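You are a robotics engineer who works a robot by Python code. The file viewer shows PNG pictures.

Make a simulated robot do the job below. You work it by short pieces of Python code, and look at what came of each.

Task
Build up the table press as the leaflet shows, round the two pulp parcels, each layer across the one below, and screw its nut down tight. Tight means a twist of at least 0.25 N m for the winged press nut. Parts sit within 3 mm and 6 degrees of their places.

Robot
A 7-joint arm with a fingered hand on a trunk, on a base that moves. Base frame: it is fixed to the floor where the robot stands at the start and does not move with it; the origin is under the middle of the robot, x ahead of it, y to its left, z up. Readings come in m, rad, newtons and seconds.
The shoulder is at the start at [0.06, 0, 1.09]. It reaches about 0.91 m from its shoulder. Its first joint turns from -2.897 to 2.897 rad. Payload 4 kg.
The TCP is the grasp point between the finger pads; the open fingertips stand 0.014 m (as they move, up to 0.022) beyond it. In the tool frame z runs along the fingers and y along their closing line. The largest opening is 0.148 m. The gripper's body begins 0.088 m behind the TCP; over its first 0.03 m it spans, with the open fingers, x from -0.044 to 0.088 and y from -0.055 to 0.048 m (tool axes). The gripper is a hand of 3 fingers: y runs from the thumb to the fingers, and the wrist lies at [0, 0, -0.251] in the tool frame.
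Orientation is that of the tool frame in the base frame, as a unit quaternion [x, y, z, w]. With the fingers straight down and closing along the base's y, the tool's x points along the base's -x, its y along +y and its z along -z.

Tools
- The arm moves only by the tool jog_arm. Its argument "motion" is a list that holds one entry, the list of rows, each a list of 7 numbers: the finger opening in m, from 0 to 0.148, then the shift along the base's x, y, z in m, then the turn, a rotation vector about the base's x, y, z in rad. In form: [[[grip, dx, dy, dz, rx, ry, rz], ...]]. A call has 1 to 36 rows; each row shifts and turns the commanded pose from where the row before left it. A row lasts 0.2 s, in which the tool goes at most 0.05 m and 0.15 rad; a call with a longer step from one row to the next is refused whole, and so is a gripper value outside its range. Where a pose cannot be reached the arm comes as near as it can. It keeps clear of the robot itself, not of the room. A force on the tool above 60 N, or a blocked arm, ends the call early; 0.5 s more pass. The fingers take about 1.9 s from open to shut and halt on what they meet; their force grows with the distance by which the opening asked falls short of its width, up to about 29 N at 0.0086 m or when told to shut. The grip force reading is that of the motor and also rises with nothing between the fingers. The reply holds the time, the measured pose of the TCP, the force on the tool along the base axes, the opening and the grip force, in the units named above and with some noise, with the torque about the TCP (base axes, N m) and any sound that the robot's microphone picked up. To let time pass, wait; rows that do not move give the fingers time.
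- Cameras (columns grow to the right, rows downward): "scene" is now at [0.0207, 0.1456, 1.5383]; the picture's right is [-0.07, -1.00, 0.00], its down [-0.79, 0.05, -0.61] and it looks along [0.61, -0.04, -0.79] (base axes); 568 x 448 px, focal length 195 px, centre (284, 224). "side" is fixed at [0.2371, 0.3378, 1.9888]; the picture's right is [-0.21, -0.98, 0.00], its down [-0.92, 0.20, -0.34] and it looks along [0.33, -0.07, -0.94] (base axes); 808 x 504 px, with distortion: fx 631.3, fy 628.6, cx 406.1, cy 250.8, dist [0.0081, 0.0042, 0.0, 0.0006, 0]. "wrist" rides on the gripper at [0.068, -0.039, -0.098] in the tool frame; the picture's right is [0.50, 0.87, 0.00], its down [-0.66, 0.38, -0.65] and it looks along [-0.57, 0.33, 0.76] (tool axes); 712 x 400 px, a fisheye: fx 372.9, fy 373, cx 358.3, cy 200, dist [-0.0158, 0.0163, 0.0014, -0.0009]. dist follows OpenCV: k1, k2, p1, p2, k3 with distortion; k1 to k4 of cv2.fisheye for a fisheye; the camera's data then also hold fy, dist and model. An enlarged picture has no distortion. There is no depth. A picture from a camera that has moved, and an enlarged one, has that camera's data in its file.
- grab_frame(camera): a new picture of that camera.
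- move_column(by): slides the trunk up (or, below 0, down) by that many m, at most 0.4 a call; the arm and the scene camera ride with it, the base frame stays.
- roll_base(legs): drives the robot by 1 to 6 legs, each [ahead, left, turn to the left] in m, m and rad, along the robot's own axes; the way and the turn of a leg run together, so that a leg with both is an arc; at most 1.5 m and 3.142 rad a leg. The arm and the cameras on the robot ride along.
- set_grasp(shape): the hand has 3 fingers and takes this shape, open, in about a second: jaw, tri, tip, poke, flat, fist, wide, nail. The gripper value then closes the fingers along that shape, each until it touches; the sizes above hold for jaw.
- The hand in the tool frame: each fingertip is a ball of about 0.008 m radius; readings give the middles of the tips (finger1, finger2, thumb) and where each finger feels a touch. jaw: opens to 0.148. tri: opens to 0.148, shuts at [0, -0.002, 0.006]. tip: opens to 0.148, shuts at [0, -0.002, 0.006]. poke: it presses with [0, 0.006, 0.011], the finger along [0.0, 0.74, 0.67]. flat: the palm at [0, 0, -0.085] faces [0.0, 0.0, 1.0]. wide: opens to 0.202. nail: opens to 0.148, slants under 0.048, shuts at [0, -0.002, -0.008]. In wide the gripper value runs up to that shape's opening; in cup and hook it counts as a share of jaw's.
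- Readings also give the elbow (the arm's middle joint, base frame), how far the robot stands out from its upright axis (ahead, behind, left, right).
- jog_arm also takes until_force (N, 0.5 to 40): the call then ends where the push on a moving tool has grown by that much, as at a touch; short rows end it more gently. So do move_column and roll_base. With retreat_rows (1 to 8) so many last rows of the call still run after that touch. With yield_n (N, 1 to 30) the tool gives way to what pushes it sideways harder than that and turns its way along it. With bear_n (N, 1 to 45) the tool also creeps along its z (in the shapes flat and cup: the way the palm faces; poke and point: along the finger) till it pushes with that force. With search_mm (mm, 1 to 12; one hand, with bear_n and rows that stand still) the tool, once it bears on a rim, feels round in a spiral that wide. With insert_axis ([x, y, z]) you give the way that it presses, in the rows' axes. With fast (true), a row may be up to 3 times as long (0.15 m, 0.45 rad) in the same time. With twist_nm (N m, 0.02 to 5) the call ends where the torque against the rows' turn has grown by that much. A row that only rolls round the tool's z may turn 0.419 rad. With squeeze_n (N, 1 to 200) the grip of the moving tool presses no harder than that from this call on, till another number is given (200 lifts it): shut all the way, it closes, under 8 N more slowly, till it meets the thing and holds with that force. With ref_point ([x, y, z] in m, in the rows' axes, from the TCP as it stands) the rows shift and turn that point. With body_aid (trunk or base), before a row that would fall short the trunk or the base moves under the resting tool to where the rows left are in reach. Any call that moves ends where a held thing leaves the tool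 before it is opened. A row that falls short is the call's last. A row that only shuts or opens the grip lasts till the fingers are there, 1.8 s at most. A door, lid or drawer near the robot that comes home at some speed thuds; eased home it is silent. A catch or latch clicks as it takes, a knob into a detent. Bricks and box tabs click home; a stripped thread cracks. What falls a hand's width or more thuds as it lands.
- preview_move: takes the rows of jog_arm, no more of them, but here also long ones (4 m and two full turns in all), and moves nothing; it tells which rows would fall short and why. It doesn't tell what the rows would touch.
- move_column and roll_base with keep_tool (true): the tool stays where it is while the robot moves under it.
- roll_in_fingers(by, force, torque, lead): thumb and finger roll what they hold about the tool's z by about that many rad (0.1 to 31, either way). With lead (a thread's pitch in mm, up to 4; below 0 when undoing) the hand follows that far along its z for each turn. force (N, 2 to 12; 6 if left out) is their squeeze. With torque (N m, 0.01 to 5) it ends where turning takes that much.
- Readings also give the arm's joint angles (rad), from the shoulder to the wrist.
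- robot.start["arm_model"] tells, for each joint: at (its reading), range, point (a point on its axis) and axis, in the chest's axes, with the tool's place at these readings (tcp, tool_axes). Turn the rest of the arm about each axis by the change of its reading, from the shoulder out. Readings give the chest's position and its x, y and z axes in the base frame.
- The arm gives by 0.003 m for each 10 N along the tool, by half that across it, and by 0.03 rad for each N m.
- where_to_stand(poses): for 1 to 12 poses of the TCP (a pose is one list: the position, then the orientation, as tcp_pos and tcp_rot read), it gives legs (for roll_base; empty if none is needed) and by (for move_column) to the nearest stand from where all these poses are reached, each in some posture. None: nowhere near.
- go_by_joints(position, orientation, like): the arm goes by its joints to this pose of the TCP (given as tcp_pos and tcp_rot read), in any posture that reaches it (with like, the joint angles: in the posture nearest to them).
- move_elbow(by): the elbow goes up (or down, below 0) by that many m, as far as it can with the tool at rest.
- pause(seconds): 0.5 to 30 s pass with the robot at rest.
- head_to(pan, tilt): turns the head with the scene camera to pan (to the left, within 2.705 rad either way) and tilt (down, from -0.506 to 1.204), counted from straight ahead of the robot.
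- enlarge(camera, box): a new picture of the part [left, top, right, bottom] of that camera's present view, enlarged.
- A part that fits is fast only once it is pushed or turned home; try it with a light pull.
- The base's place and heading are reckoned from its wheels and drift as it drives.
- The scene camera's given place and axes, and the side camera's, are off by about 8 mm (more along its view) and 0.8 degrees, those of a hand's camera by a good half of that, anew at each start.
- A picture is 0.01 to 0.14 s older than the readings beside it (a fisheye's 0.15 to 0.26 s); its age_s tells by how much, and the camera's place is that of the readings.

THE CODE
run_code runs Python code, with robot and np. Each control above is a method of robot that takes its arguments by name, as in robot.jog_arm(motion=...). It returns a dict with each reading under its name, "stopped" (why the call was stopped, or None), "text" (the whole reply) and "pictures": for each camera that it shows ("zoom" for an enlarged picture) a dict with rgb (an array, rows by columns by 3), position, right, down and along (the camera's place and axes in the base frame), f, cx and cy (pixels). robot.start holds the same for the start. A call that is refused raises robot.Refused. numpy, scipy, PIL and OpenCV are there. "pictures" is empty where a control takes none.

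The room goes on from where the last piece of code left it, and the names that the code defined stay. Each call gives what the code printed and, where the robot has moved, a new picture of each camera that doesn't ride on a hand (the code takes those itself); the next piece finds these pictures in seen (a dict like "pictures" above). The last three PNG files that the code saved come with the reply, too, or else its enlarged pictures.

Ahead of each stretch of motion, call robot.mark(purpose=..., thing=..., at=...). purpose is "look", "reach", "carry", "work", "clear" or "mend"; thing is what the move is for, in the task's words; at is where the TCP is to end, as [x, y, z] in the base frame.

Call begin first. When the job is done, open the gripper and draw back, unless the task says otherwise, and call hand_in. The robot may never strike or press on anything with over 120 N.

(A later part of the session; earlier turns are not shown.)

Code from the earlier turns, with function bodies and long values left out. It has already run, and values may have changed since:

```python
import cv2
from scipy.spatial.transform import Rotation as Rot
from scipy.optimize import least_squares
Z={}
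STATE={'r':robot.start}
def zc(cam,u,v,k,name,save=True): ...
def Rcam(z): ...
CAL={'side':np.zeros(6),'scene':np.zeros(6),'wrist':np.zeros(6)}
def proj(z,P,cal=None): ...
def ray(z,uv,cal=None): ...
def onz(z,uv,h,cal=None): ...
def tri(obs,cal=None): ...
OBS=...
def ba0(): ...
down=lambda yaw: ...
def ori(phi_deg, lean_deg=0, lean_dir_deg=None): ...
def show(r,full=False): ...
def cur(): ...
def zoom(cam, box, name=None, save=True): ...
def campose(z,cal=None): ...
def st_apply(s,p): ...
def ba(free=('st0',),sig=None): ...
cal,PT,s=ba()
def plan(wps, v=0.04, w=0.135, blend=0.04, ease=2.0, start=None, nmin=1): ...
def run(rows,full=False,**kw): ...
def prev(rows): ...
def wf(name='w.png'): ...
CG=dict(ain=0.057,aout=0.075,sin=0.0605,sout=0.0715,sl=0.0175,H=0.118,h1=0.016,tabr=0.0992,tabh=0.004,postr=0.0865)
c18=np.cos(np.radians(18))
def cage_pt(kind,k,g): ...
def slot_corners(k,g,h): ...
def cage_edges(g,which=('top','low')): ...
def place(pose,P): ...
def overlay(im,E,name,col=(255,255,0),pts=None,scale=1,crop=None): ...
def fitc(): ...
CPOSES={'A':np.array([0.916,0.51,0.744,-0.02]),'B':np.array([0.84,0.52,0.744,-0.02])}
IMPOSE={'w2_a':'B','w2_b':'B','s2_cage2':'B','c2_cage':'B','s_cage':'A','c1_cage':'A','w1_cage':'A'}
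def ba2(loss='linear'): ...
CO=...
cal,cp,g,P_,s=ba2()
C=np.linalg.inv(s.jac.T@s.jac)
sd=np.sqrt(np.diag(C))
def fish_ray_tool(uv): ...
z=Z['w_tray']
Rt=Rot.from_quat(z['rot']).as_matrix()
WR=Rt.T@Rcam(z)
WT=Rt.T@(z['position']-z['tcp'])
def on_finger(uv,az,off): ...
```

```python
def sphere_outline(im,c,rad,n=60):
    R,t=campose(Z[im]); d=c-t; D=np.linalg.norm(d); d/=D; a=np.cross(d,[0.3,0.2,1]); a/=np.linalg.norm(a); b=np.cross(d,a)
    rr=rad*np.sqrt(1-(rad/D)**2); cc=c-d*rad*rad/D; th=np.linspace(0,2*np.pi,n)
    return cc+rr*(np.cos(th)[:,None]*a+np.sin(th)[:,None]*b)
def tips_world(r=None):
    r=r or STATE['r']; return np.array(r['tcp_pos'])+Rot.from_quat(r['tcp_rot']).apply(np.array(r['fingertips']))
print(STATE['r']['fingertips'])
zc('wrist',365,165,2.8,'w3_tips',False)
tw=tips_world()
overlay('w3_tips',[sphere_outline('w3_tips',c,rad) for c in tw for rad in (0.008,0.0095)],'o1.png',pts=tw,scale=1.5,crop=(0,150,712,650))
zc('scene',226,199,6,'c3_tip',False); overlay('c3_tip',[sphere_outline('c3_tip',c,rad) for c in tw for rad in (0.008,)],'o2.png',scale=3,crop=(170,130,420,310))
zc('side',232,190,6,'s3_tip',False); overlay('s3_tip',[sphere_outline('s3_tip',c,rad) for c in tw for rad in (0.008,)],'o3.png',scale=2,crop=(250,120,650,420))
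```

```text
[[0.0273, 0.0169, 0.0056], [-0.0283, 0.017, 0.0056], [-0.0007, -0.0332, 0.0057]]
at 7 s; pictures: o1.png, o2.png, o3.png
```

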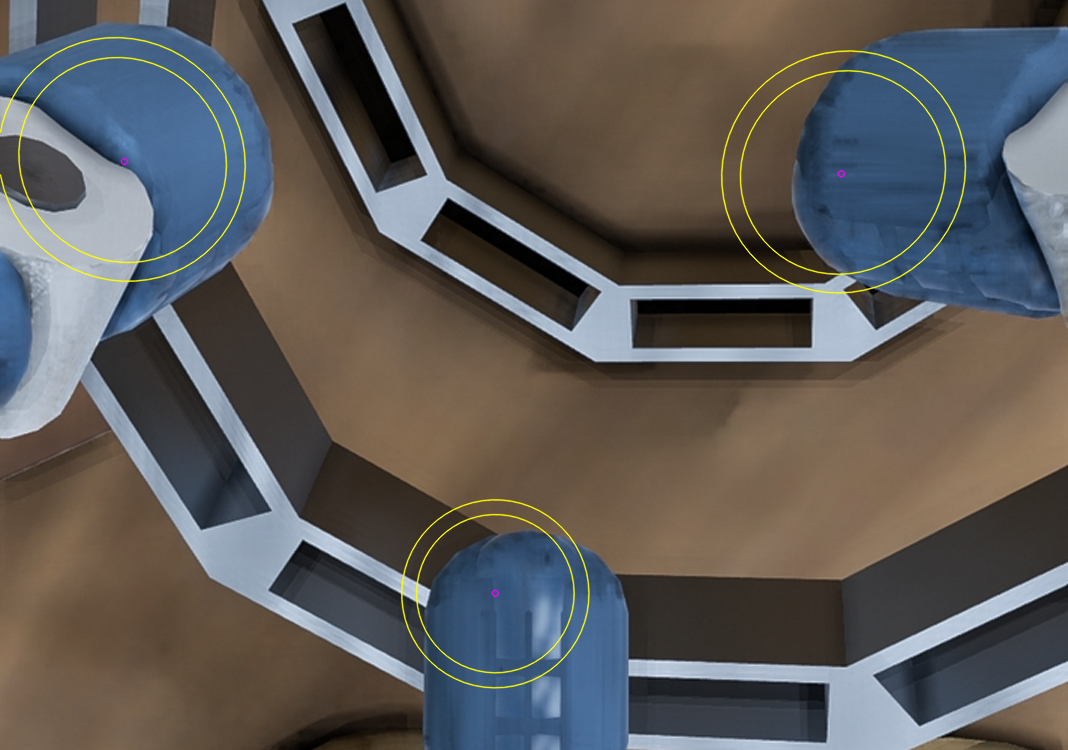

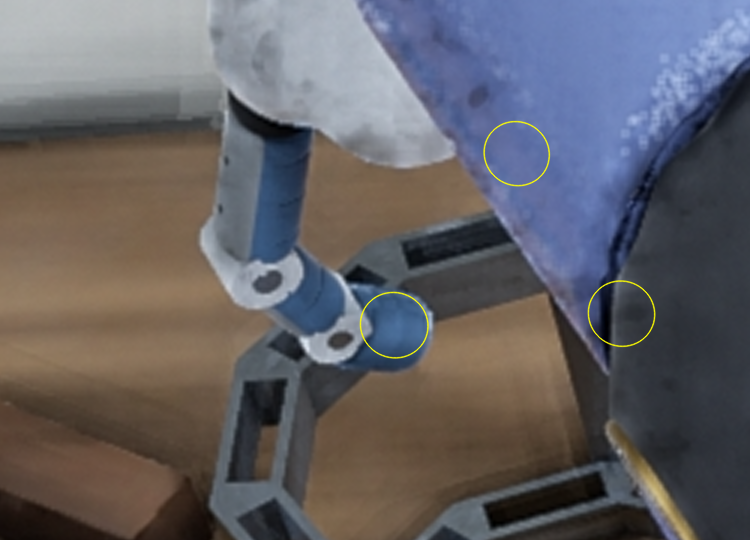

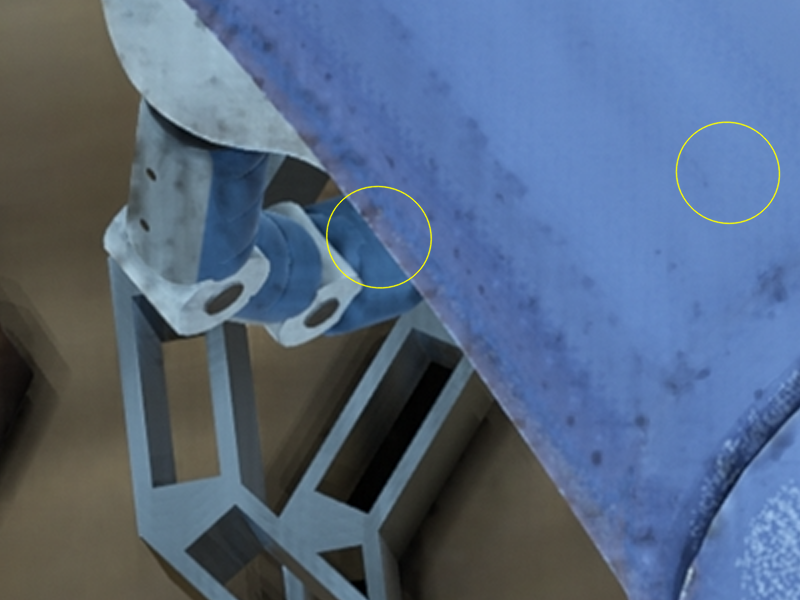

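```python
from scipy.ndimage import map_coordinates, gaussian_filter
def gray(im,ch=None):
    z=Z[im]; k='_g'+str(ch)
    if k not in z:
        I=z['rgb'].astype(float); z[k]=gaussian_filter(I.mean(2) if ch is None else I@np.array(ch),0.8)
    return z[k]
def blue_mask(im):
    z=Z[im]
    if '_m' not in z:
        h=cv2.cvtColor(np.ascontiguousarray(z['rgb']),cv2.COLOR_RGB2HSV)
        m=((h[...,0]>95)&(h[...,0]<125)&(h[...,1]>85)&(h[...,2]>50)).astype(np.uint8)
        m=cv2.morphologyEx(m,cv2.MORPH_OPEN,np.ones((9,9),np.uint8)); z['_m']=cv2.dilate(m,np.ones((15,15),np.uint8))>0
    return z['_m']
def find_edges(im,E,side=None,w=6,step=10,thr=5,vis=None,cal=None,ch=None,tr=(0.12,0.88),mask=True):
    """E (n,2,3) world. side (n,3): world direction to the brighter side or None. returns idx,t,uv,normal"""
    G=gray(im,ch); Hh,Ww=G.shape; out=[]; R,tc=campose(Z[im],cal); M=blue_mask(im) if mask else np.zeros_like(G,bool)
    ss=np.arange(-w,w+0.01,0.5)
    for i,e in enumerate(E):
        if ((e-tc)@R[:,2]).min()<0.02: continue
        q=proj(im,e,cal); L=np.linalg.norm(q[1]-q[0])
        if L<6: continue
        d=(q[1]-q[0])/L; n=np.array([-d[1],d[0]]); ts=np.linspace(tr[0],tr[1],int(min(max(2,L*(tr[1]-tr[0])/step),30)))
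        Pw=e[0]+ts[:,None]*(e[1]-e[0]); U=proj(im,Pw,cal)
        pol=0 if side is None or side[i] is None else np.sign((proj(im,Pw[0]+1e-3*np.asarray(side[i]),cal)-U[0])@n)
        for t,p,u in zip(ts,Pw,U):
            if not(w+3<u[0]<Ww-w-3 and w+3<u[1]<Hh-w-3) or M[int(u[1]),int(u[0])]: continue
            if vis is not None and not vis(p,tc): continue
            pr=0
            for o in (-2,-1,0,1,2):
                X=u[None]+ss[:,None]*n+o*d-0.5; pr=pr+map_coordinates(G,[X[:,1],X[:,0]],order=1)/5
            gr=np.gradient(pr)*2; gr=np.abs(gr) if pol==0 else gr*pol
            sc=gr*np.exp(-0.5*(ss/(w*0.9))**2); j=int(np.argmax(sc))
            while 0<j<len(ss)-1 and max(gr[j-1],gr[j+1])>gr[j]: j+=1 if gr[j+1]>gr[j-1] else -1
            if j in(0,len(ss)-1) or gr[j]<thr: continue
            den=gr[j-1]-2*gr[j]+gr[j+1]; o=ss[j]+(0.25*(gr[j-1]-gr[j+1])/den if den<0 else 0)
            out.append((i,t,*(u+o*n),*n))
    return np.array(out).reshape(-1,6)
def edge_res(im,E,m,cal=None):
    i=m[:,0].astype(int); P=E[i,0]+m[:,1:2]*(E[i,1]-E[i,0])
    return ((proj(im,P,cal)-m[:,2:4])*m[:,4:6]).sum(1)
def cage_edges(g,which=('top','low'),sides=False):
    a=np.radians(36*np.arange(11)); V=np.c_[np.cos(a),np.sin(a),0*a]/c18
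    b=a[:10]+np.radians(18); e=np.c_[np.cos(b),np.sin(b),0*b]; t=np.c_[-np.sin(b),np.cos(b),0*b]; E=[];S=[]
    for w,h in (('top',g['H']),('low',g['h1'])):
        if w not in which: continue
        zz=np.array([0,0,h])
        c=[e*g['sin']-t*g['sl'],e*g['sin']+t*g['sl'],e*g['sout']+t*g['sl'],e*g['sout']-t*g['sl']]
        for A,B,s in ((V[:10]*g['aout'],V[1:]*g['aout'],-e),(V[:10]*g['ain'],V[1:]*g['ain'],e),(c[0],c[1],-e),(c[1],c[2],t),(c[2],c[3],e),(c[3],c[0],-t)):
            E.append(np.stack([A+zz,B+zz],1)); S.append(s)
    return (np.concatenate(E),np.concatenate(S)) if sides else np.concatenate(E)
def cage_vis(pose,g):
    o=place(pose,np.zeros(3)); R=(place(pose,np.eye(3))-o); b=np.radians(36*np.arange(10)+18); N=np.c_[np.cos(b),np.sin(b)]
    def vis(p,tc):
        p=R@(p-o); tc=R@(tc-o)
        if p[2]>g['H']-0.002: return True
        hs=np.linspace(p[2]+0.002,g['H'],40); Q=p+(tc-p)*((hs-p[2])/(tc[2]-p[2]))[:,None]; ap=(Q[:,:2]@N.T).max(1)
        if np.any((hs>g['H']-0.019)&(ap>g['ain']-0.002)&(ap<g['aout']+0.002)): return False
        return not np.any((np.abs(Q[:,1])<0.011)&(np.abs(Q[:,0])>0.075)&(np.abs(Q[:,0])<0.087))
    return vis
def cage_match(im,pose,g,w=5,cal=None,**k):
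    E,S=cage_edges(g,sides=True); o=place(pose,np.zeros(3))
    return find_edges(im,place(pose,E),place(pose,S)-o,w=w,vis=cage_vis(pose,g),cal=cal,**k)
CK=['ain','aout','H','h1','postr','tabr','sin','sout','sl']
tl=np.array(STATE['r']['fingertips'])
TIPO=[('w3_tips',tl[0],(609,260),4),('w3_tips',tl[1],(351,566.7),3),('w3_tips',tl[2],(101,246),4),('c3_tip',tl[1],(300,239.7),1.5)]
t0=np.array(robot.start['fingertips']); TIPO+=[('s_hand',t0[1],(116,99),4),('c_hand',t0[0],(187,376),3),('c_hand',t0[1],(131,190),3),('c_hand',t0[2],(372,262),3)]
TIPP=np.array([0.0015,0.])
EDGE={}; EXTRA=[]
def ba3(free=('st0',)):
    names=list(OBS); P0=np.array([PT[n] if n in PT else tri(OBS[n])[0] for n in names]); pk=list(CPOSES); npk=4*len(pk); nk=len(CK); nf=3*len(free)
    def un(x):
        cal=dict(CAL); cal.update({'side':x[0:6],'scene':x[6:12],'wrist':x[12:18]}); tp=x[18:20]; i=20
        cal.update(zip(free,x[i:i+nf].reshape(-1,3))); i+=nf
        g=dict(CG); g.update(zip(CK,x[i:i+nk])); i+=nk
        return cal,dict(zip(pk,x[i:i+npk].reshape(-1,4))),g,x[i+npk:].reshape(-1,3),tp
    ims=sorted({im for n in names for im,_ in OBS[n]})
    idx={im:[(i,uv) for i,n in enumerate(names) for m,uv in OBS[n] if m==im] for im in ims}
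    CT=[c for c in CO if c[1] in('tab','post')]
    def res(x):
        cal,cp,g,P,tp=un(x); o=[]; E=cage_edges(g)
        for im,m in EDGE.items(): o.append(edge_res(im,place(cp[IMPOSE[im]],E),m,cal)/(0.6*np.sqrt(max(len(m),40)/40)))
        for c in CT: o.append((proj(c[0],place(cp[IMPOSE[c[0]]],cage_pt(c[1],c[2],g)),cal)-c[3])/(1.3 if c[1]=='tab' else 2.5))
        for im in ims:
            ii=[i for i,_ in idx[im]]; uv=np.array([u for _,u in idx[im]],float)
            o.append(((proj(im,P[ii],cal)-uv)/1.2).ravel())
        for im,p,uv,sg in TIPO:
            q=p+np.r_[p[:2]/np.linalg.norm(p[:2])*tp[0],tp[1]]; z=Z[im]
            o.append((proj(im,st_apply(cal['st%d'%z['stand']],z['tcp']+Rot.from_quat(z['rot']).apply(q)),cal)-uv)/sg)
        o.append((tp-[0.0015,0])/0.001)
        for c,s in (('side',1.2),('scene',1),('wrist',.55)): o+=[cal[c][:3]/(0.009*s),cal[c][3:]/(np.array([.005,.005,.01])*s)]
        for f in free: o.append(cal[f]/np.array([.006,.006,.01]))
        D=dict(zip(names,P))
        o.append([(D[a][2]-D[b][2])/0.0005 for a,b in (('pinL','pinR'),('scrL','scrR'),('F1','F5'),('F1','F3'),('F1','B1'),('p1a','p2a'),('p2a','p2b'),('b1a','b1b'))])
        o.append(((D['pinL']+D['pinR'])/2-D['sp_top'])[:2]/0.0003)
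        o.append([(np.linalg.norm(D['pinL']-D['pinR'])/2-g['tabr'])/0.0003,(cp['A'][2]-cp['B'][2])/0.0001])
        for f in EXTRA: o.append(f(cal,cp,g,D))
        return np.concatenate(o)
    x0=np.r_[CAL['side'],CAL['scene'],CAL['wrist'],TIPP,np.concatenate([CAL[f] for f in free]),[CG[k] for k in CK],np.concatenate([CPOSES[k] for k in pk]),P0.ravel()]
    s=least_squares(res,x0,loss='soft_l1',x_scale=0.001,max_nfev=25)
    cal,cp,g,P,tp=un(s.x); CAL.update(cal); CPOSES.update(cp); CG.update({k:float(v) for k,v in g.items()}); PT.update(dict(zip(names,P))); TIPP[:]=tp
    s.sd=np.sqrt(np.diag(np.linalg.pinv(s.jac.T@s.jac))); return s
for it,w in enumerate((7,4,3)):
    for im in ('s_cage','c1_cage','w1_cage','w_cage','c_cage','w3_a','w3_wide','s3_cage','c3_cage'):
        IMPOSE.setdefault(im,'B' if '3_' in im else 'A'); ww=w if im[0]=='w' else max(2.5,w*0.55)
        EDGE[im]=cage_match(im,CPOSES[IMPOSE[im]],CG,ww,thr=3)
    s=ba3()
print(CAL,CPOSES,{k:round(v,4) for k,v in CG.items()},TIPP,s.cost); print(s.sd[:44])
for im,m in EDGE.items(): e=edge_res(im,place(CPOSES[IMPOSE[im]],cage_edges(CG)),m); print(im,len(m),np.median(np.abs(e)).round(2))
for im,p,uv,sg in TIPO:
    q=p+np.r_[p[:2]/np.linalg.norm(p[:2])*TIPP[0],TIPP[1]]; z=Z[im]; print(im,proj(im,st_apply(CAL['st%d'%z['stand']],z['tcp']+Rot.from_quat(z['rot']).apply(q)))-uv)
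print(PT)
overlay('w3_wide',place(CPOSES['B'],cage_edges(CG)),'o1.png',scale=2,crop=(200,0,640,400))
```

```text
{'side': array([ 0.0062, -0.    , -0.0006, -0.0044, -0.0013,  0.0038]), 'scene': array([-0.0035, -0.0002,  0.002 ,  0.0024,  0.0039,  0.0135]), 'wrist': array([ 0.0029,  0.0049, -0.008 , -0.0018,  0.0018,  0.005 ]), 'st0': array([ 0.0025, -0.0017, -0.0012]), 'st1': array([0., 0., 0.])} {'A': array([ 0.9177,  0.511 ,  0.7425, -0.018 ]), 'B': array([ 0.8264,  0.5164,  0.7426, -0.0102])} {'ain': 0.0602, 'aout': 0.0774, 'sin': 0.0633, 'sout': 0.0743, 'sl': 0.0174, 'H': 0.1184, 'h1': 0.0126, 'tabr': 0.0988, 'tabh': 0.004, 'postr': 0.0837} [ 0.0026 -0.0003] 131.20673169387868
[0.0008 0.0011 0.0018 0.0014 0.0011 0.0021 0.0009 0.0015 0.0015 0.0011 0.0011 0.0016 0.0005 0.0011 0.0015 0.0005 0.0008 0.0013 0.0005 0.001  0.0005
 0.0006 0.0008 0.0001 0.0001 0.0012 0.0011 0.0009 0.0005 0.0001 0.0001 0.     0.0005 0.0007 0.0019 0.0021 0.0003 0.0006 0.0019 0.0019 0.0006 0.0005
 0.0015 0.0006]
s_cage 417 0.11
c1_cage 224 0.24
w1_cage 257 0.33
w_cage 286 0.26
c_cage 194 0.24
w3_a 470 0.14
w3_wide 284 0.11
s3_cage 146 0.12
c3_cage 154 0.16
w3_tips [-4.4483  1.5   ]
w3_tips [-8.5837 -2.2035]
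w3_tips [-26.8888   3.6217]
c3_tip [-0.4229 -1.6572]
s_hand [1.5458 0.4694]
c_hand [-3.5031  7.4291]
c_hand [-2.5276  2.5093]
c_hand [2.381  6.8924]
{'sp_top': array([0.627 , 0.2503, 1.0508]), 'pinL': array([0.6267, 0.3489, 0.8111]), 'pinR': array([0.6275, 0.1514, 0.8112]), 'scrL': array([0.5648, 0.3561, 0.7493]), 'scrR': array([0.5662, 0.1439, 0.7494]), 'rackscr': array([0.6471, 0.0601, 0.7509]), 'tab': array([0.8174, 0.5133, 0.7472]), 'nut': array([0.9589, 0.3268, 0.7712]), 'plate': array([0.6694, 0.513 , 0.7591]), 'F1': array([0.6216, 0.0176, 0.8964]), 'F3': array([ 0.6219, -0.0986,  0.8961]), 'F5': array([ 0.6226, -0.2141,  0.8964]), 'B1': array([0.6804, 0.0173, 0.8964]), 'p1a': array([0.7458, 0.8217, 0.8722]), 'p2a': array([0.5101, 0.77  , 0.8722]), 'p2b': array([0.5893, 0.6943, 0.8723]), 'b1a': array([0.6722, 0.649 , 0.7714]), 'b1b': array([0.6529, 0.7282, 0.7713]), 'b2': array([ 0.5257, -0.1872,  0.753 ]), 'postnear': array([0.8338, 0.5121, 0.8622]), 'postfar': array([0.999 , 0.5085, 0.862 ])}
at 7 s; pictures: o1.png
```

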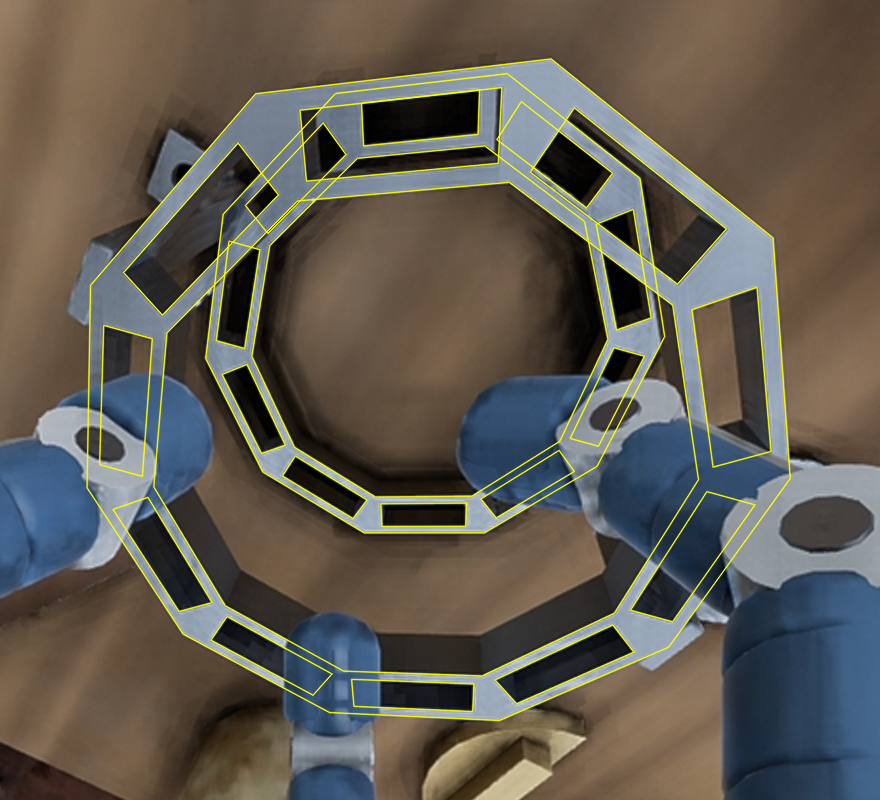

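```python
for n in ('w1_tray','w1_cage'): Z[n]['stand']=9
CAL['st9']=np.zeros(3)
TIPO[2]=('w3_tips',tl[2],(101,246),10)
s=ba3(('st0','st9')); print(CAL,CPOSES,{k:round(v,4) for k,v in CG.items()},TIPP,s.cost); print(s.sd[:46])
for im,p,uv,sg in TIPO[:4]:
    q=p+np.r_[p[:2]/np.linalg.norm(p[:2])*TIPP[0],TIPP[1]]; z=Z[im]; print(im,proj(im,z['tcp']+Rot.from_quat(z['rot']).apply(q))-uv)
print({k:PT[k] for k in('sp_top','pinL','pinR','F1')})
def on_vertical(im,uv,xy):
    t,d=ray(im,uv); s=((np.array(xy)-t[:2])@d[:2])/(d[:2]@d[:2]); return t+s*d
cB=CPOSES['B']
print('ring bottom',on_vertical('w3_a',(547,591),place(cB,cage_pt('ti',4,CG))[:2])-cB[:3])
print('low ring inner bottom',on_vertical('w3_a',(429,412),place(cB,cage_pt('li',3,CG))[:2])-cB[:3])
for uv in [(97,133),(69,216),(90,233)]: print('post',onz('w3_a',uv,cB[2]+CG['H'])-cB[:3])
for uv in [(460,417),(503,409),(508,456),(465,461)]: print('tab',onz('s3_cage',uv,cB[2]+0.004)-cB[:3])
print('hole',np.linalg.norm(onz('s3_cage',(474,439),cB[2])-onz('s3_cage',(494,439),cB[2])))
print('spindle base',on_vertical('c1_tray',(282,256),PT['sp_top'][:2]),on_vertical('w1_tray',(322,313),PT['sp_top'][:2]),'thread start',on_vertical('c1_tray',(290,173),PT['sp_top'][:2]))
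print('pin base',on_vertical('c1_tray',(143,263),PT['pinL'][:2]),on_vertical('w1_tray',(466,406),PT['pinL'][:2]))
print('spindle dia',np.linalg.norm(onz('s_tray',(381,62),1.046)-onz('s_tray',(417,62),1.046)),'pin dia',np.linalg.norm(onz('s_tray',(211,275),.8)-onz('s_tray',(227,275),.8)))
```

```text
{'side': array([ 0.0059,  0.0018,  0.0041, -0.0076, -0.0013,  0.0039]), 'scene': array([-0.0031,  0.0055,  0.0081, -0.0033,  0.0043,  0.0126]), 'wrist': array([ 0.0024,  0.0025, -0.0045, -0.0024,  0.0015,  0.0044]), 'st0': array([ 0.0009,  0.0003, -0.0006]), 'st1': array([0., 0., 0.]), 'st9': array([-0.0005,  0.0017,  0.0011])} {'A': array([ 0.9184,  0.5105,  0.7437, -0.0233]), 'B': array([ 0.8273,  0.5163,  0.7438, -0.0148])} {'ain': 0.0601, 'aout': 0.0774, 'sin': 0.0633, 'sout': 0.0743, 'sl': 0.0174, 'H': 0.1179, 'h1': 0.0121, 'tabr': 0.0989, 'tabh': 0.004, 'postr': 0.0836} [ 0.0025 -0.0003] 98.02941995799735
[0.0008 0.0011 0.0019 0.0015 0.0012 0.002  0.0009 0.0015 0.0016 0.0013 0.0011 0.0015 0.0004 0.001  0.0014 0.0004 0.0008 0.0012 0.0004 0.001  0.0007
 0.0006 0.0011 0.0005 0.0005 0.0013 0.0001 0.0001 0.0011 0.0011 0.0009 0.0004 0.0001 0.0001 0.     0.0005 0.0006 0.0018 0.0023 0.0004 0.0005 0.0018
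 0.0018 0.0006 0.0005 0.0013]
w3_tips [-0.5129  3.7519]
w3_tips [-2.4274 -1.8709]
w3_tips [-18.2312   8.0986]
c3_tip [-0.2557 -0.0256]
{'sp_top': array([0.6273, 0.2516, 1.0505]), 'pinL': array([0.6274, 0.3504, 0.8102]), 'pinR': array([0.6273, 0.1525, 0.8102]), 'F1': array([0.6208, 0.0188, 0.8955])}
ring bottom [-0.0508  0.0377  0.0999]
low ring inner bottom [-0.0188  0.0604 -0.0031]
post [ 0.084  -0.01    0.1179]
post [0.0842 0.0067 0.1179]
post [0.0796 0.0075 0.1179]
tab [-0.0847  0.0112  0.004 ]
tab [-0.0851 -0.0102  0.004 ]
tab [-0.1101 -0.009   0.004 ]
tab [-0.1081  0.0121  0.004 ]
hole 0.009928548831632262
spindle base [0.6271 0.2507 0.7896] [0.6263 0.2524 0.7863] thread start [0.6273 0.2518 0.8957]
pin base [0.6274 0.3507 0.7932] [0.6271 0.3506 0.7941]
spindle dia 0.01612966804686975 pin dia 0.008737877298867023
at 7 s; pictures: none, as the robot has not moved
```

```python
cB=CPOSES['B']; ph=180+np.degrees(cB[3]); e=np.array([np.cos(np.radians(ph)),np.sin(np.radians(ph)),0])
pg=cB[:3]+e*0.0752+[0,0,CG['H']-0.0043]; Rg=ori(ph,10); print(pg)
robot.mark(purpose="reach",thing="hoop frame",at=pg.tolist())
rows=plan([(pg+[0,0,0.04],Rg,0.048),(pg,Rg,0.048)],v=[0.03,0.015],blend=0.025)
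r=run(rows+[[0.048,0,0,0,0,0,0]])
print('err',np.array(r['tcp_pos'])-pg)
zc('wrist',356,140,1.6,'w4_a')
overlay('w4_a',place(cB,cage_edges(CG)),'w4_a.png')
```

```text
[0.7521 0.5174 0.8573]
t 9.1 stop None | tcp [0.7498 0.5166 0.8581] phi 179.10 zaxis [ 0.1719 -0.0013 -0.9851] | F [0.1, 0.5, -0.5] M [0.0, -0.03, 0.0] gap 0.0481 gf 0.0
err [-0.0023 -0.0008  0.0008]
at 9 s; pictures: scene, side, w4_a.png
```

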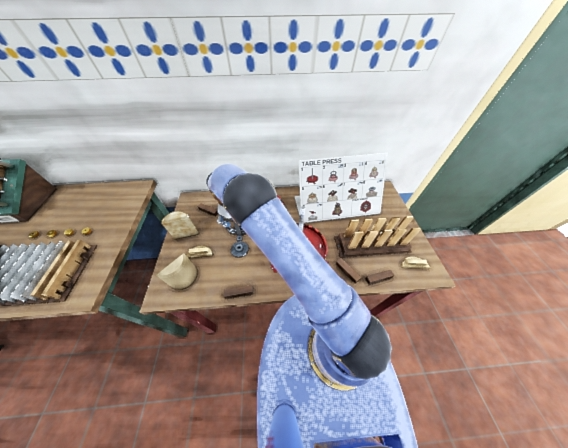

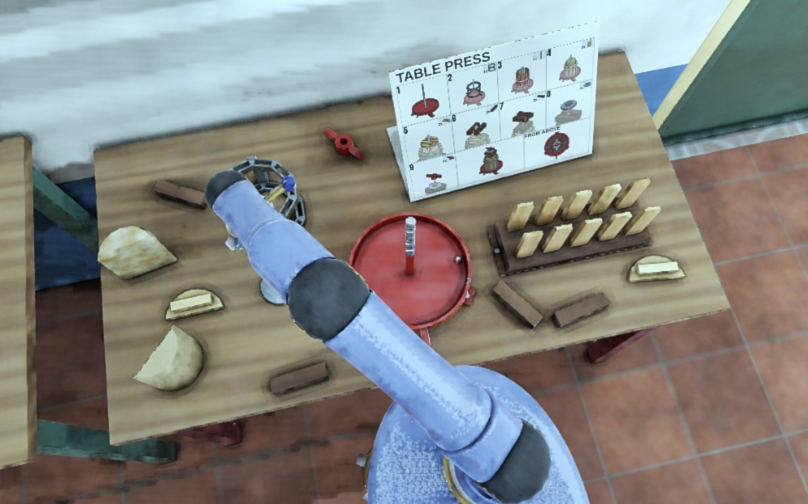

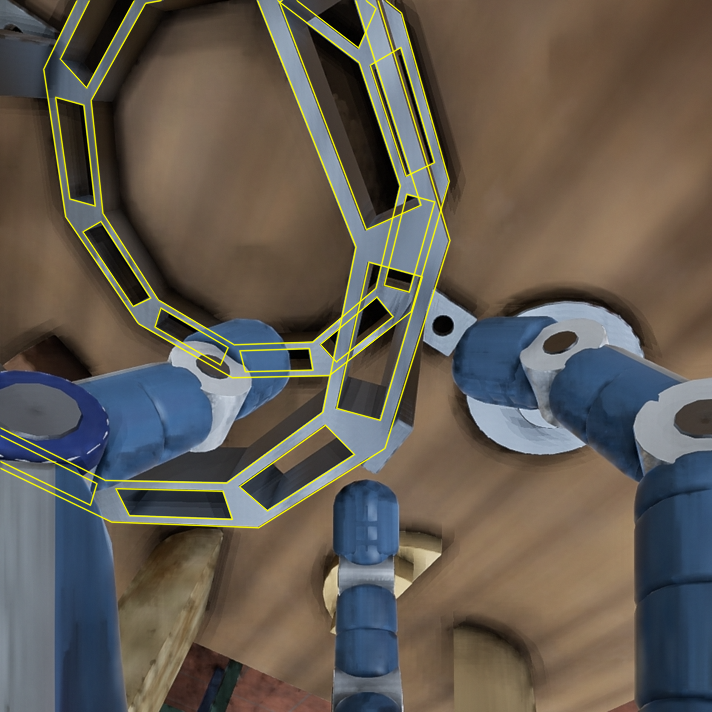

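```python
Z['w4_a']['rgb']=Z['w4_a']['rgb']
d=pg-cur()[0]
r=run([[0.035,*(d*0.8),0,0,0],[0.0,0,0,0,0,0,0],[0.0,0,0,0,0,0,0]],True)
zc('wrist',356,140,1.6,'w5_a',False)
overlay('w5_a',place(cB,cage_edges(CG)),'w5_a.png')
```

```text
t 11.5 stop None | tcp [0.7521 0.5176 0.8577] phi 179.10 zaxis [ 0.1691 -0.0013 -0.9856] | F [-0.7, 0.7, -0.2] M [-0.02, 0.1, 0.02] gap 0.0208 gf 29.2
clock: 11.5
tcp_pos: [0.7521, 0.5176, 0.8577]
tcp_rot: [-0.699, 0.71, -0.06, 0.06]
force: [-0.7, 0.7, -0.2]
mean force: [0.15, -0.05, 0.12]
moment: [-0.02, 0.1, 0.02]
finger_gap: 0.0208
grasp_force: 29.2
shape: jaw
fingertips: [[0.0142, 0.0084, 0.005], [-0.0141, 0.0089, 0.0049], [0.0001, -0.0163, 0.0043]]
touch: [[0.0115, 0.0057, 0.0061], [-0.0115, 0.0057, 0.006], [-0.0001, -0.012, 0.0044]]
joint angles: [-0.756, 0.92, -0.264, 1.311, 0.157, 0.792, -2.623]
elbow: [0.4568, 0.3898, 1.2667]
joints allow a turn about the tool's z of: [6.109, -1.047]
trunk travel left (down, up): [-0.525, 0.065]
robot x, y, heading: [0.1771, 0.1974, -0.002]
stands out: [0.626, 0.315, 0.377, 0.287]
chest position: [0.1803, 0.1988, 1.09]
chest axes: [[1.0, -0.0039, -0.0002], [0.0039, 1.0, -0.0004], [0.0002, 0.0004, 1.0]]
head pan, tilt: [-0.068, 0.918]
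at 11 s; pictures: scene, side, w5_a.png
```

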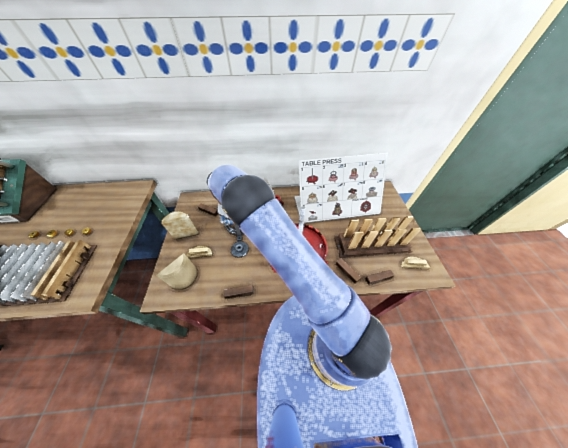

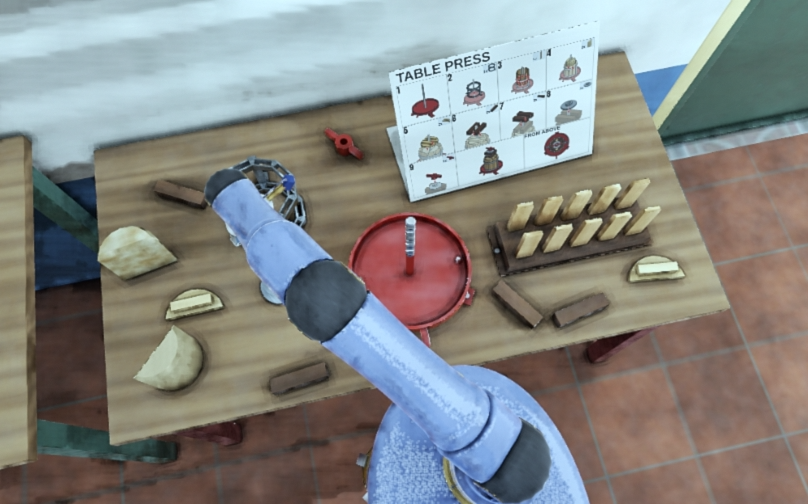

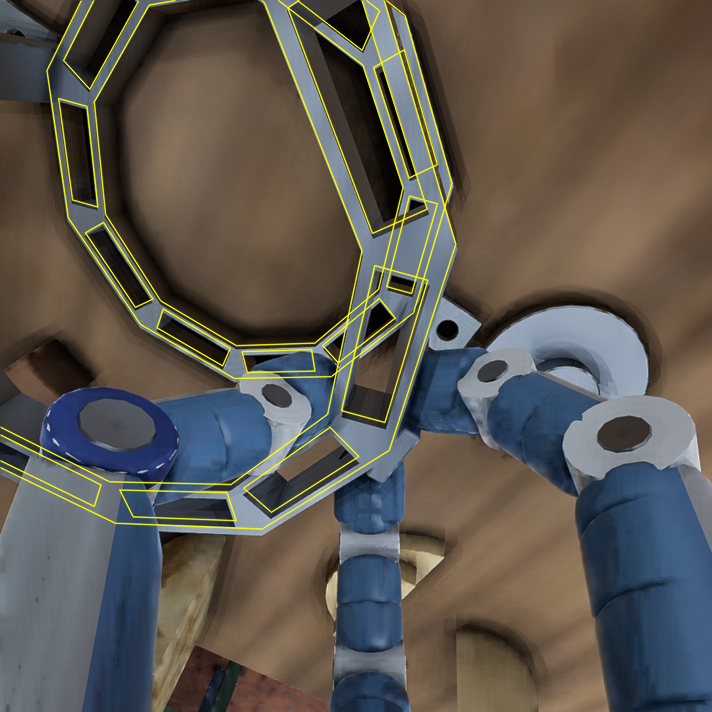

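```python
robot.mark(purpose="carry",thing="hoop frame",at=[0.627,0.326,0.905])
p,R=cur()
r=run(plan([(p+[0,0,0.04],)],v=0.015)+[[0,0,0,0,0,0,0]]*3,True)
zc('wrist',356,140,1.6,'w6_a',False)
def fit_cage(ims,pose,ws=(14,8,4,3),full=True):
    pose=np.r_[pose,0,0] if len(pose)==4 and full else np.array(pose,float); E=cage_edges(CG)
    for w in ws:
        M={im:cage_match(im,pose,CG,w if Z[im]['cam']=='wrist' else max(2.5,w*.5),thr=3) for im in ims}
        s=least_squares(lambda x:np.concatenate([edge_res(im,place(x,E),m) for im,m in M.items()]),pose,loss='cauchy',f_scale=max(.5,w/5),x_scale=0.001); pose=s.x
    print('cage fit',pose[:3],np.degrees(pose[3:]),'n',len(s.fun),'med',np.median(np.abs(s.fun)).round(2))
    return pose
cp6=fit_cage(['w6_a'],cB+[0,0,0.04,0],ws=(25,14,8,4,3))
overlay('w6_a',place(cp6,cage_edges(CG)),'w6_a.png')
```

```text
t 13.8 stop None | tcp [0.7529 0.518  0.8974] phi 179.10 zaxis [ 0.1719 -0.0013 -0.9851] | F [0.0, 0.4, -4.7] M [-0.02, 0.31, -0.02] gap 0.0208 gf 28.9
clock: 13.8
tcp_pos: [0.7529, 0.518, 0.8974]
tcp_rot: [-0.699, 0.71, -0.061, 0.061]
force: [0.0, 0.4, -4.7]
mean force: [-0.16, -0.36, -4.22]
moment: [-0.02, 0.31, -0.02]
finger_gap: 0.0208
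grasp_force: 28.9
shape: jaw
fingertips: [[0.0142, 0.0084, 0.005], [-0.0141, 0.0089, 0.0049], [-0.0005, -0.0174, 0.0048]]
touch: [[0.0107, 0.0062, 0.006], [-0.0113, 0.007, 0.006], [-0.0008, -0.0125, 0.0038]]
joint angles: [-0.757, 0.859, -0.264, 1.292, 0.133, 0.869, -2.611]
elbow: [0.449, 0.3811, 1.2888]
joints allow a turn about the tool's z of: [6.109, -0.873]
trunk travel left (down, up): [-0.525, 0.065]
robot x, y, heading: [0.1771, 0.1974, -0.002]
stands out: [0.627, 0.315, 0.378, 0.287]
chest position: [0.1806, 0.1987, 1.09]
chest axes: [[1.0, -0.0039, -0.0004], [0.0039, 1.0, -0.0003], [0.0004, 0.0003, 1.0]]
head pan, tilt: [-0.068, 0.918]
cage fit [0.8268 0.514  0.7838] [-0.9058 -0.9256  1.5257] n 199 med 0.76
at 14 s; pictures: scene, side, w6_a.png
```

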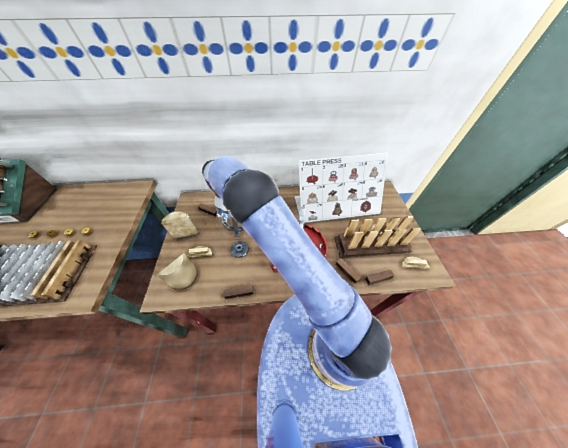

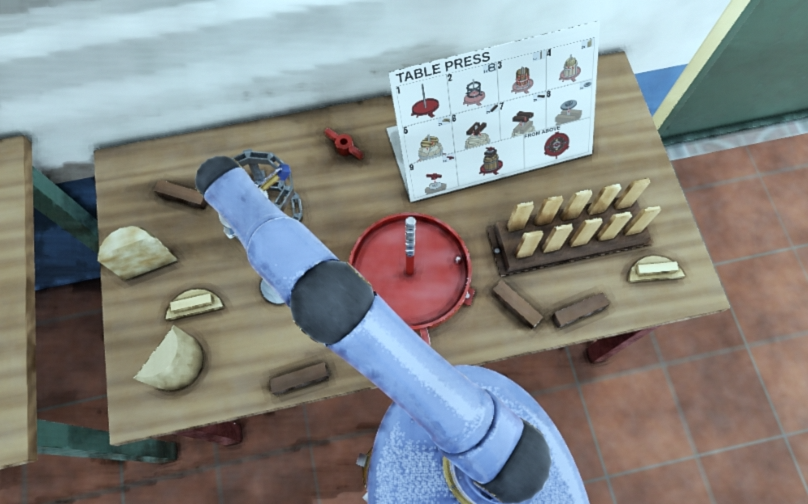

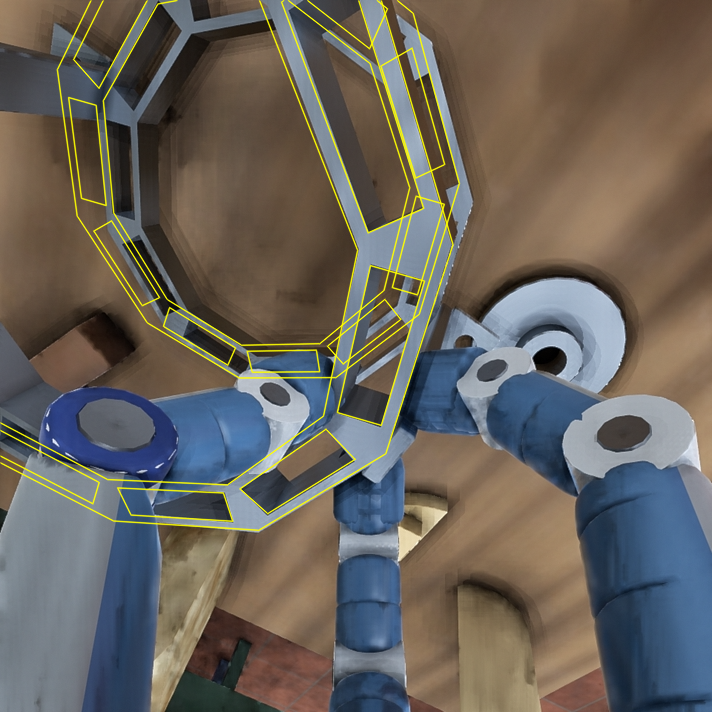

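```python
def pose_from(Rm,o):
    # place() convention: R = rotvec(rx,ry,0)*Rz(yaw)
    zax=Rm.apply([0,0,1]); ax=np.cross([0,0,1],zax); ang=np.arcsin(np.linalg.norm(ax)); rv=ax/(np.linalg.norm(ax)+1e-12)*ang
    yaw=(Rot.from_rotvec(rv).inv()*Rm).as_rotvec()[2]; return np.r_[o,yaw,rv[:2]]
def pose_R(pose): return Rot.from_euler('z',pose[3]) if len(pose)==4 else Rot.from_rotvec([pose[4],pose[5],0])*Rot.from_euler('z',pose[3])
p,R=cur(); best=[]
for t in (4,6,8,10):
    T=Rot.from_euler('y',t,degrees=True); piv=p+[0,0,-0.004]
    g0=pose_from(T*pose_R(cB),piv+T.apply(cB[:3]+[0,0,0.04]-piv)); best.append(fit_cage(['w6_a'],g0,ws=(12,8,4,3)))
cp6=best[1]
overlay('w6_a',place(cp6,cage_edges(CG)),'w6_a.png')
```

```text
cage fit [0.8174 0.5167 0.7792] [-0.7111  0.1892  5.9111] n 329 med 0.14
cage fit [0.8174 0.5167 0.7792] [-0.7111  0.1892  5.9111] n 329 med 0.14
cage fit [0.8082 0.516  0.7771] [-0.2767 -0.2282 10.1145] n 202 med 0.49
cage fit [0.8081 0.5195 0.7752] [-0.5248  1.2865 10.1772] n 202 med 0.55
at 14 s; pictures: w6_a.png
```

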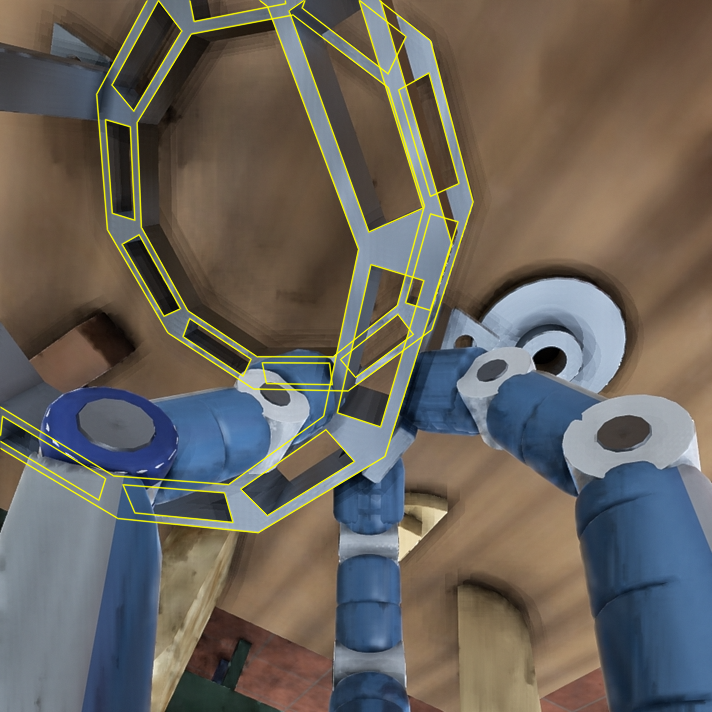

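```python
def inhand(o,Ro):
    p,R=cur(); return R.inv().apply(o-p), R.inv()*Ro
def tcp_for(ih,o,Ro):
    R=Ro*ih[1].inv(); return np.array(o)-R.apply(ih[0]),R
Rz=lambda d: Rot.from_euler('z',d,degrees=True)
ih=inhand(cp6[:3],pose_R(cp6))
SP=PT['sp_top'].copy()
wps=[tcp_for(ih,[0.80,0.48,1.0],Rz(-20)),tcp_for(ih,[0.74,0.41,1.09],Rz(-45)),tcp_for(ih,[SP[0],SP[1],1.09],Rz(-90)),tcp_for(ih,[SP[0],SP[1],0.85],Rz(-90))]
rows=plan(wps,v=0.03,w=0.11,blend=[0.08,0.06,0.035],ease=3)
prev(rows); print(wps[-1][0])
robot.mark(purpose="carry",thing="hoop frame",at=(wps[-1][0]-[0,0,0.06]).tolist())
r=run(rows+[[0,0,0,0,0,0,0]]*2,True)
zc('wrist',330,140,1.5,'w7_a',False)
p,R=cur(); g0=pose_from(R*ih[1],p+R.apply(ih[0]))
cp7=fit_cage(['w7_a'],g0,ws=(12,8,4,3))
overlay('w7_a',place(cp7,cage_edges(CG)),'w7_a.png',pts=[PT['pinL'],PT['pinR'],SP])
```

```text
29 rows; every row is in reach
fingertips at the last pose, as now bent (base frame): [[0.614, 0.334, 0.953], [0.642, 0.334, 0.953], [0.628, 0.31, 0.96]]
[0.628  0.328  0.9609]
t 20.3 stop None | tcp [0.6285 0.3259 0.9599] phi 89.36 zaxis [ 0.0046 -0.2754 -0.9613] | F [0.8, 0.1, -4.2] M [0.28, 0.01, 0.01] gap 0.0207 gf 28.7
clock: 20.3
tcp_pos: [0.6285, 0.3259, 0.9599]
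tcp_rot: [0.005, 0.99, -0.139, 0.003]
force: [0.8, 0.1, -4.2]
mean force: [-0.52, -0.21, -4.2]
moment: [0.28, 0.01, 0.01]
finger_gap: 0.0207
grasp_force: 28.7
shape: jaw
fingertips: [[0.0142, 0.0084, 0.005], [-0.0141, 0.0089, 0.0049], [-0.0005, -0.0174, 0.0048]]
touch: [[0.0109, 0.0056, 0.0066], [-0.0106, 0.0048, 0.0065], [0.0, -0.0133, 0.0033]]
joint angles: [-1.031, 0.494, -0.705, 1.883, 0.063, 0.969, -1.23]
elbow: [0.3557, 0.3426, 1.3731]
joints allow a turn about the tool's z of: [5.061, -2.094]
trunk travel left (down, up): [-0.525, 0.065]
robot x, y, heading: [0.1771, 0.1974, -0.002]
stands out: [0.504, 0.315, 0.329, 0.287]
chest position: [0.1805, 0.1987, 1.0903]
chest axes: [[1.0, -0.0039, -0.0003], [0.0039, 1.0, -0.0003], [0.0003, 0.0003, 1.0]]
head pan, tilt: [-0.068, 0.918]
cage fit [0.6269 0.2476 0.8495] [-90.7368  -1.2945   0.3156] n 217 med 0.65
at 20 s; pictures: scene, side, w7_a.png
```

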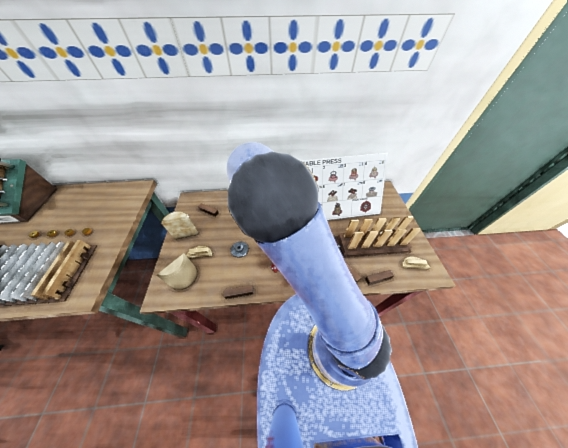

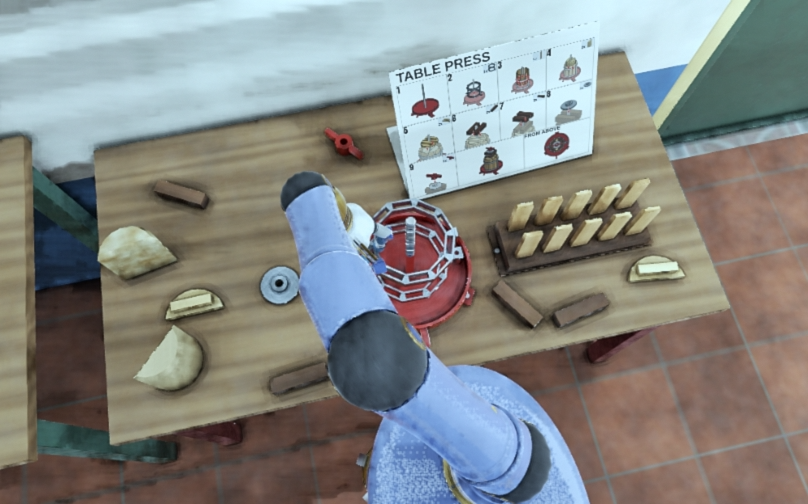

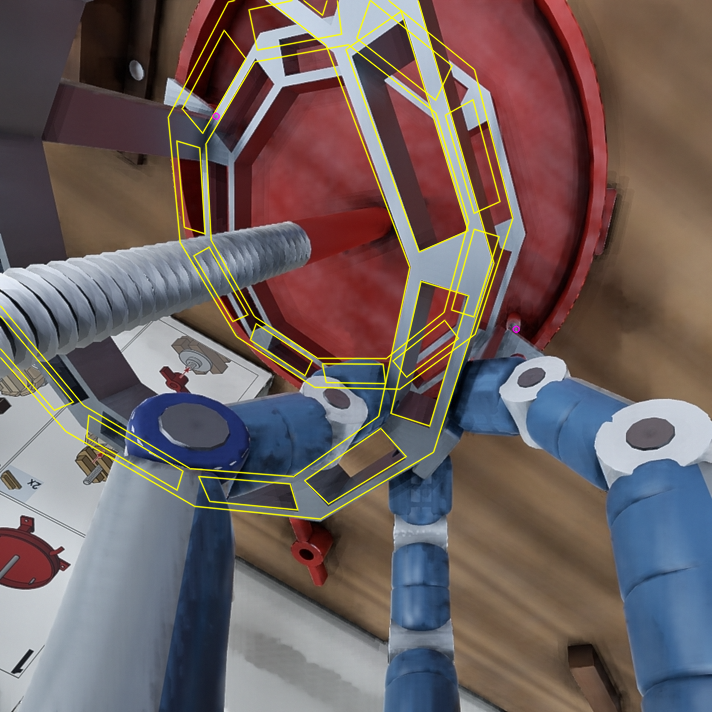

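```python
zc('side',420,250,4.5,'s7_a',False)
def fit_cage_multi(ims,g0,tilts=(0,2,4,6,8)):
    p,R=cur(); ax=R.apply([1,0,0]); out=[]
    for t in tilts:
        T=Rot.from_rotvec(-ax*np.radians(t)); piv=p+[0,0,-0.004]
        q=fit_cage(ims,pose_from(T*pose_R(g0),piv+T.apply(g0[:3]-piv)),ws=(12,8,4,3))
        m=cage_match(ims[0],q,CG,2.5,thr=3); e=edge_res(ims[0],place(q,cage_edges(CG)),m); out.append(((np.abs(e)<0.6).sum(),q))
    return max(out,key=lambda a:a[0])[1]
cp7=fit_cage_multi(['w7_a'],g0)
print('side only'); cs7=fit_cage(['s7_a'],cp7,ws=(10,6,5))
overlay('w7_a',place(cp7,cage_edges(CG)),'w7_a.png',pts=[PT['pinL'],PT['pinR'],SP]+list(place(cp7,[cage_pt('tab',0,CG),cage_pt('tab',5,CG)])))
overlay('s7_a',place(cp7,cage_edges(CG)),'s7_a.png',pts=[PT['pinL'],PT['pinR'],SP]+list(place(cp7,[cage_pt('tab',0,CG),cage_pt('tab',5,CG)])))
print(cp7)
```

```text
cage fit [0.6269 0.2476 0.8495] [-90.7368  -1.2945   0.3156] n 217 med 0.65
cage fit [0.6293 0.2568 0.8449] [-90.3619   3.1046  -0.6078] n 321 med 0.11
cage fit [0.6293 0.2568 0.8449] [-90.3619   3.1046  -0.6078] n 321 med 0.11
cage fit [0.6293 0.2568 0.8449] [-90.3619   3.1046  -0.6078] n 321 med 0.11
cage fit [0.6278 0.2653 0.8428] [-89.9215   6.9263   0.1811] n 200 med 0.36
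side only
cage fit [0.6287 0.2579 0.8458] [-90.481    2.9813  -0.4994] n 419 med 0.09
[ 0.6293  0.2568  0.8449 -1.5771  0.0542 -0.0106]
at 20 s; pictures: w7_a.png, s7_a.png
```

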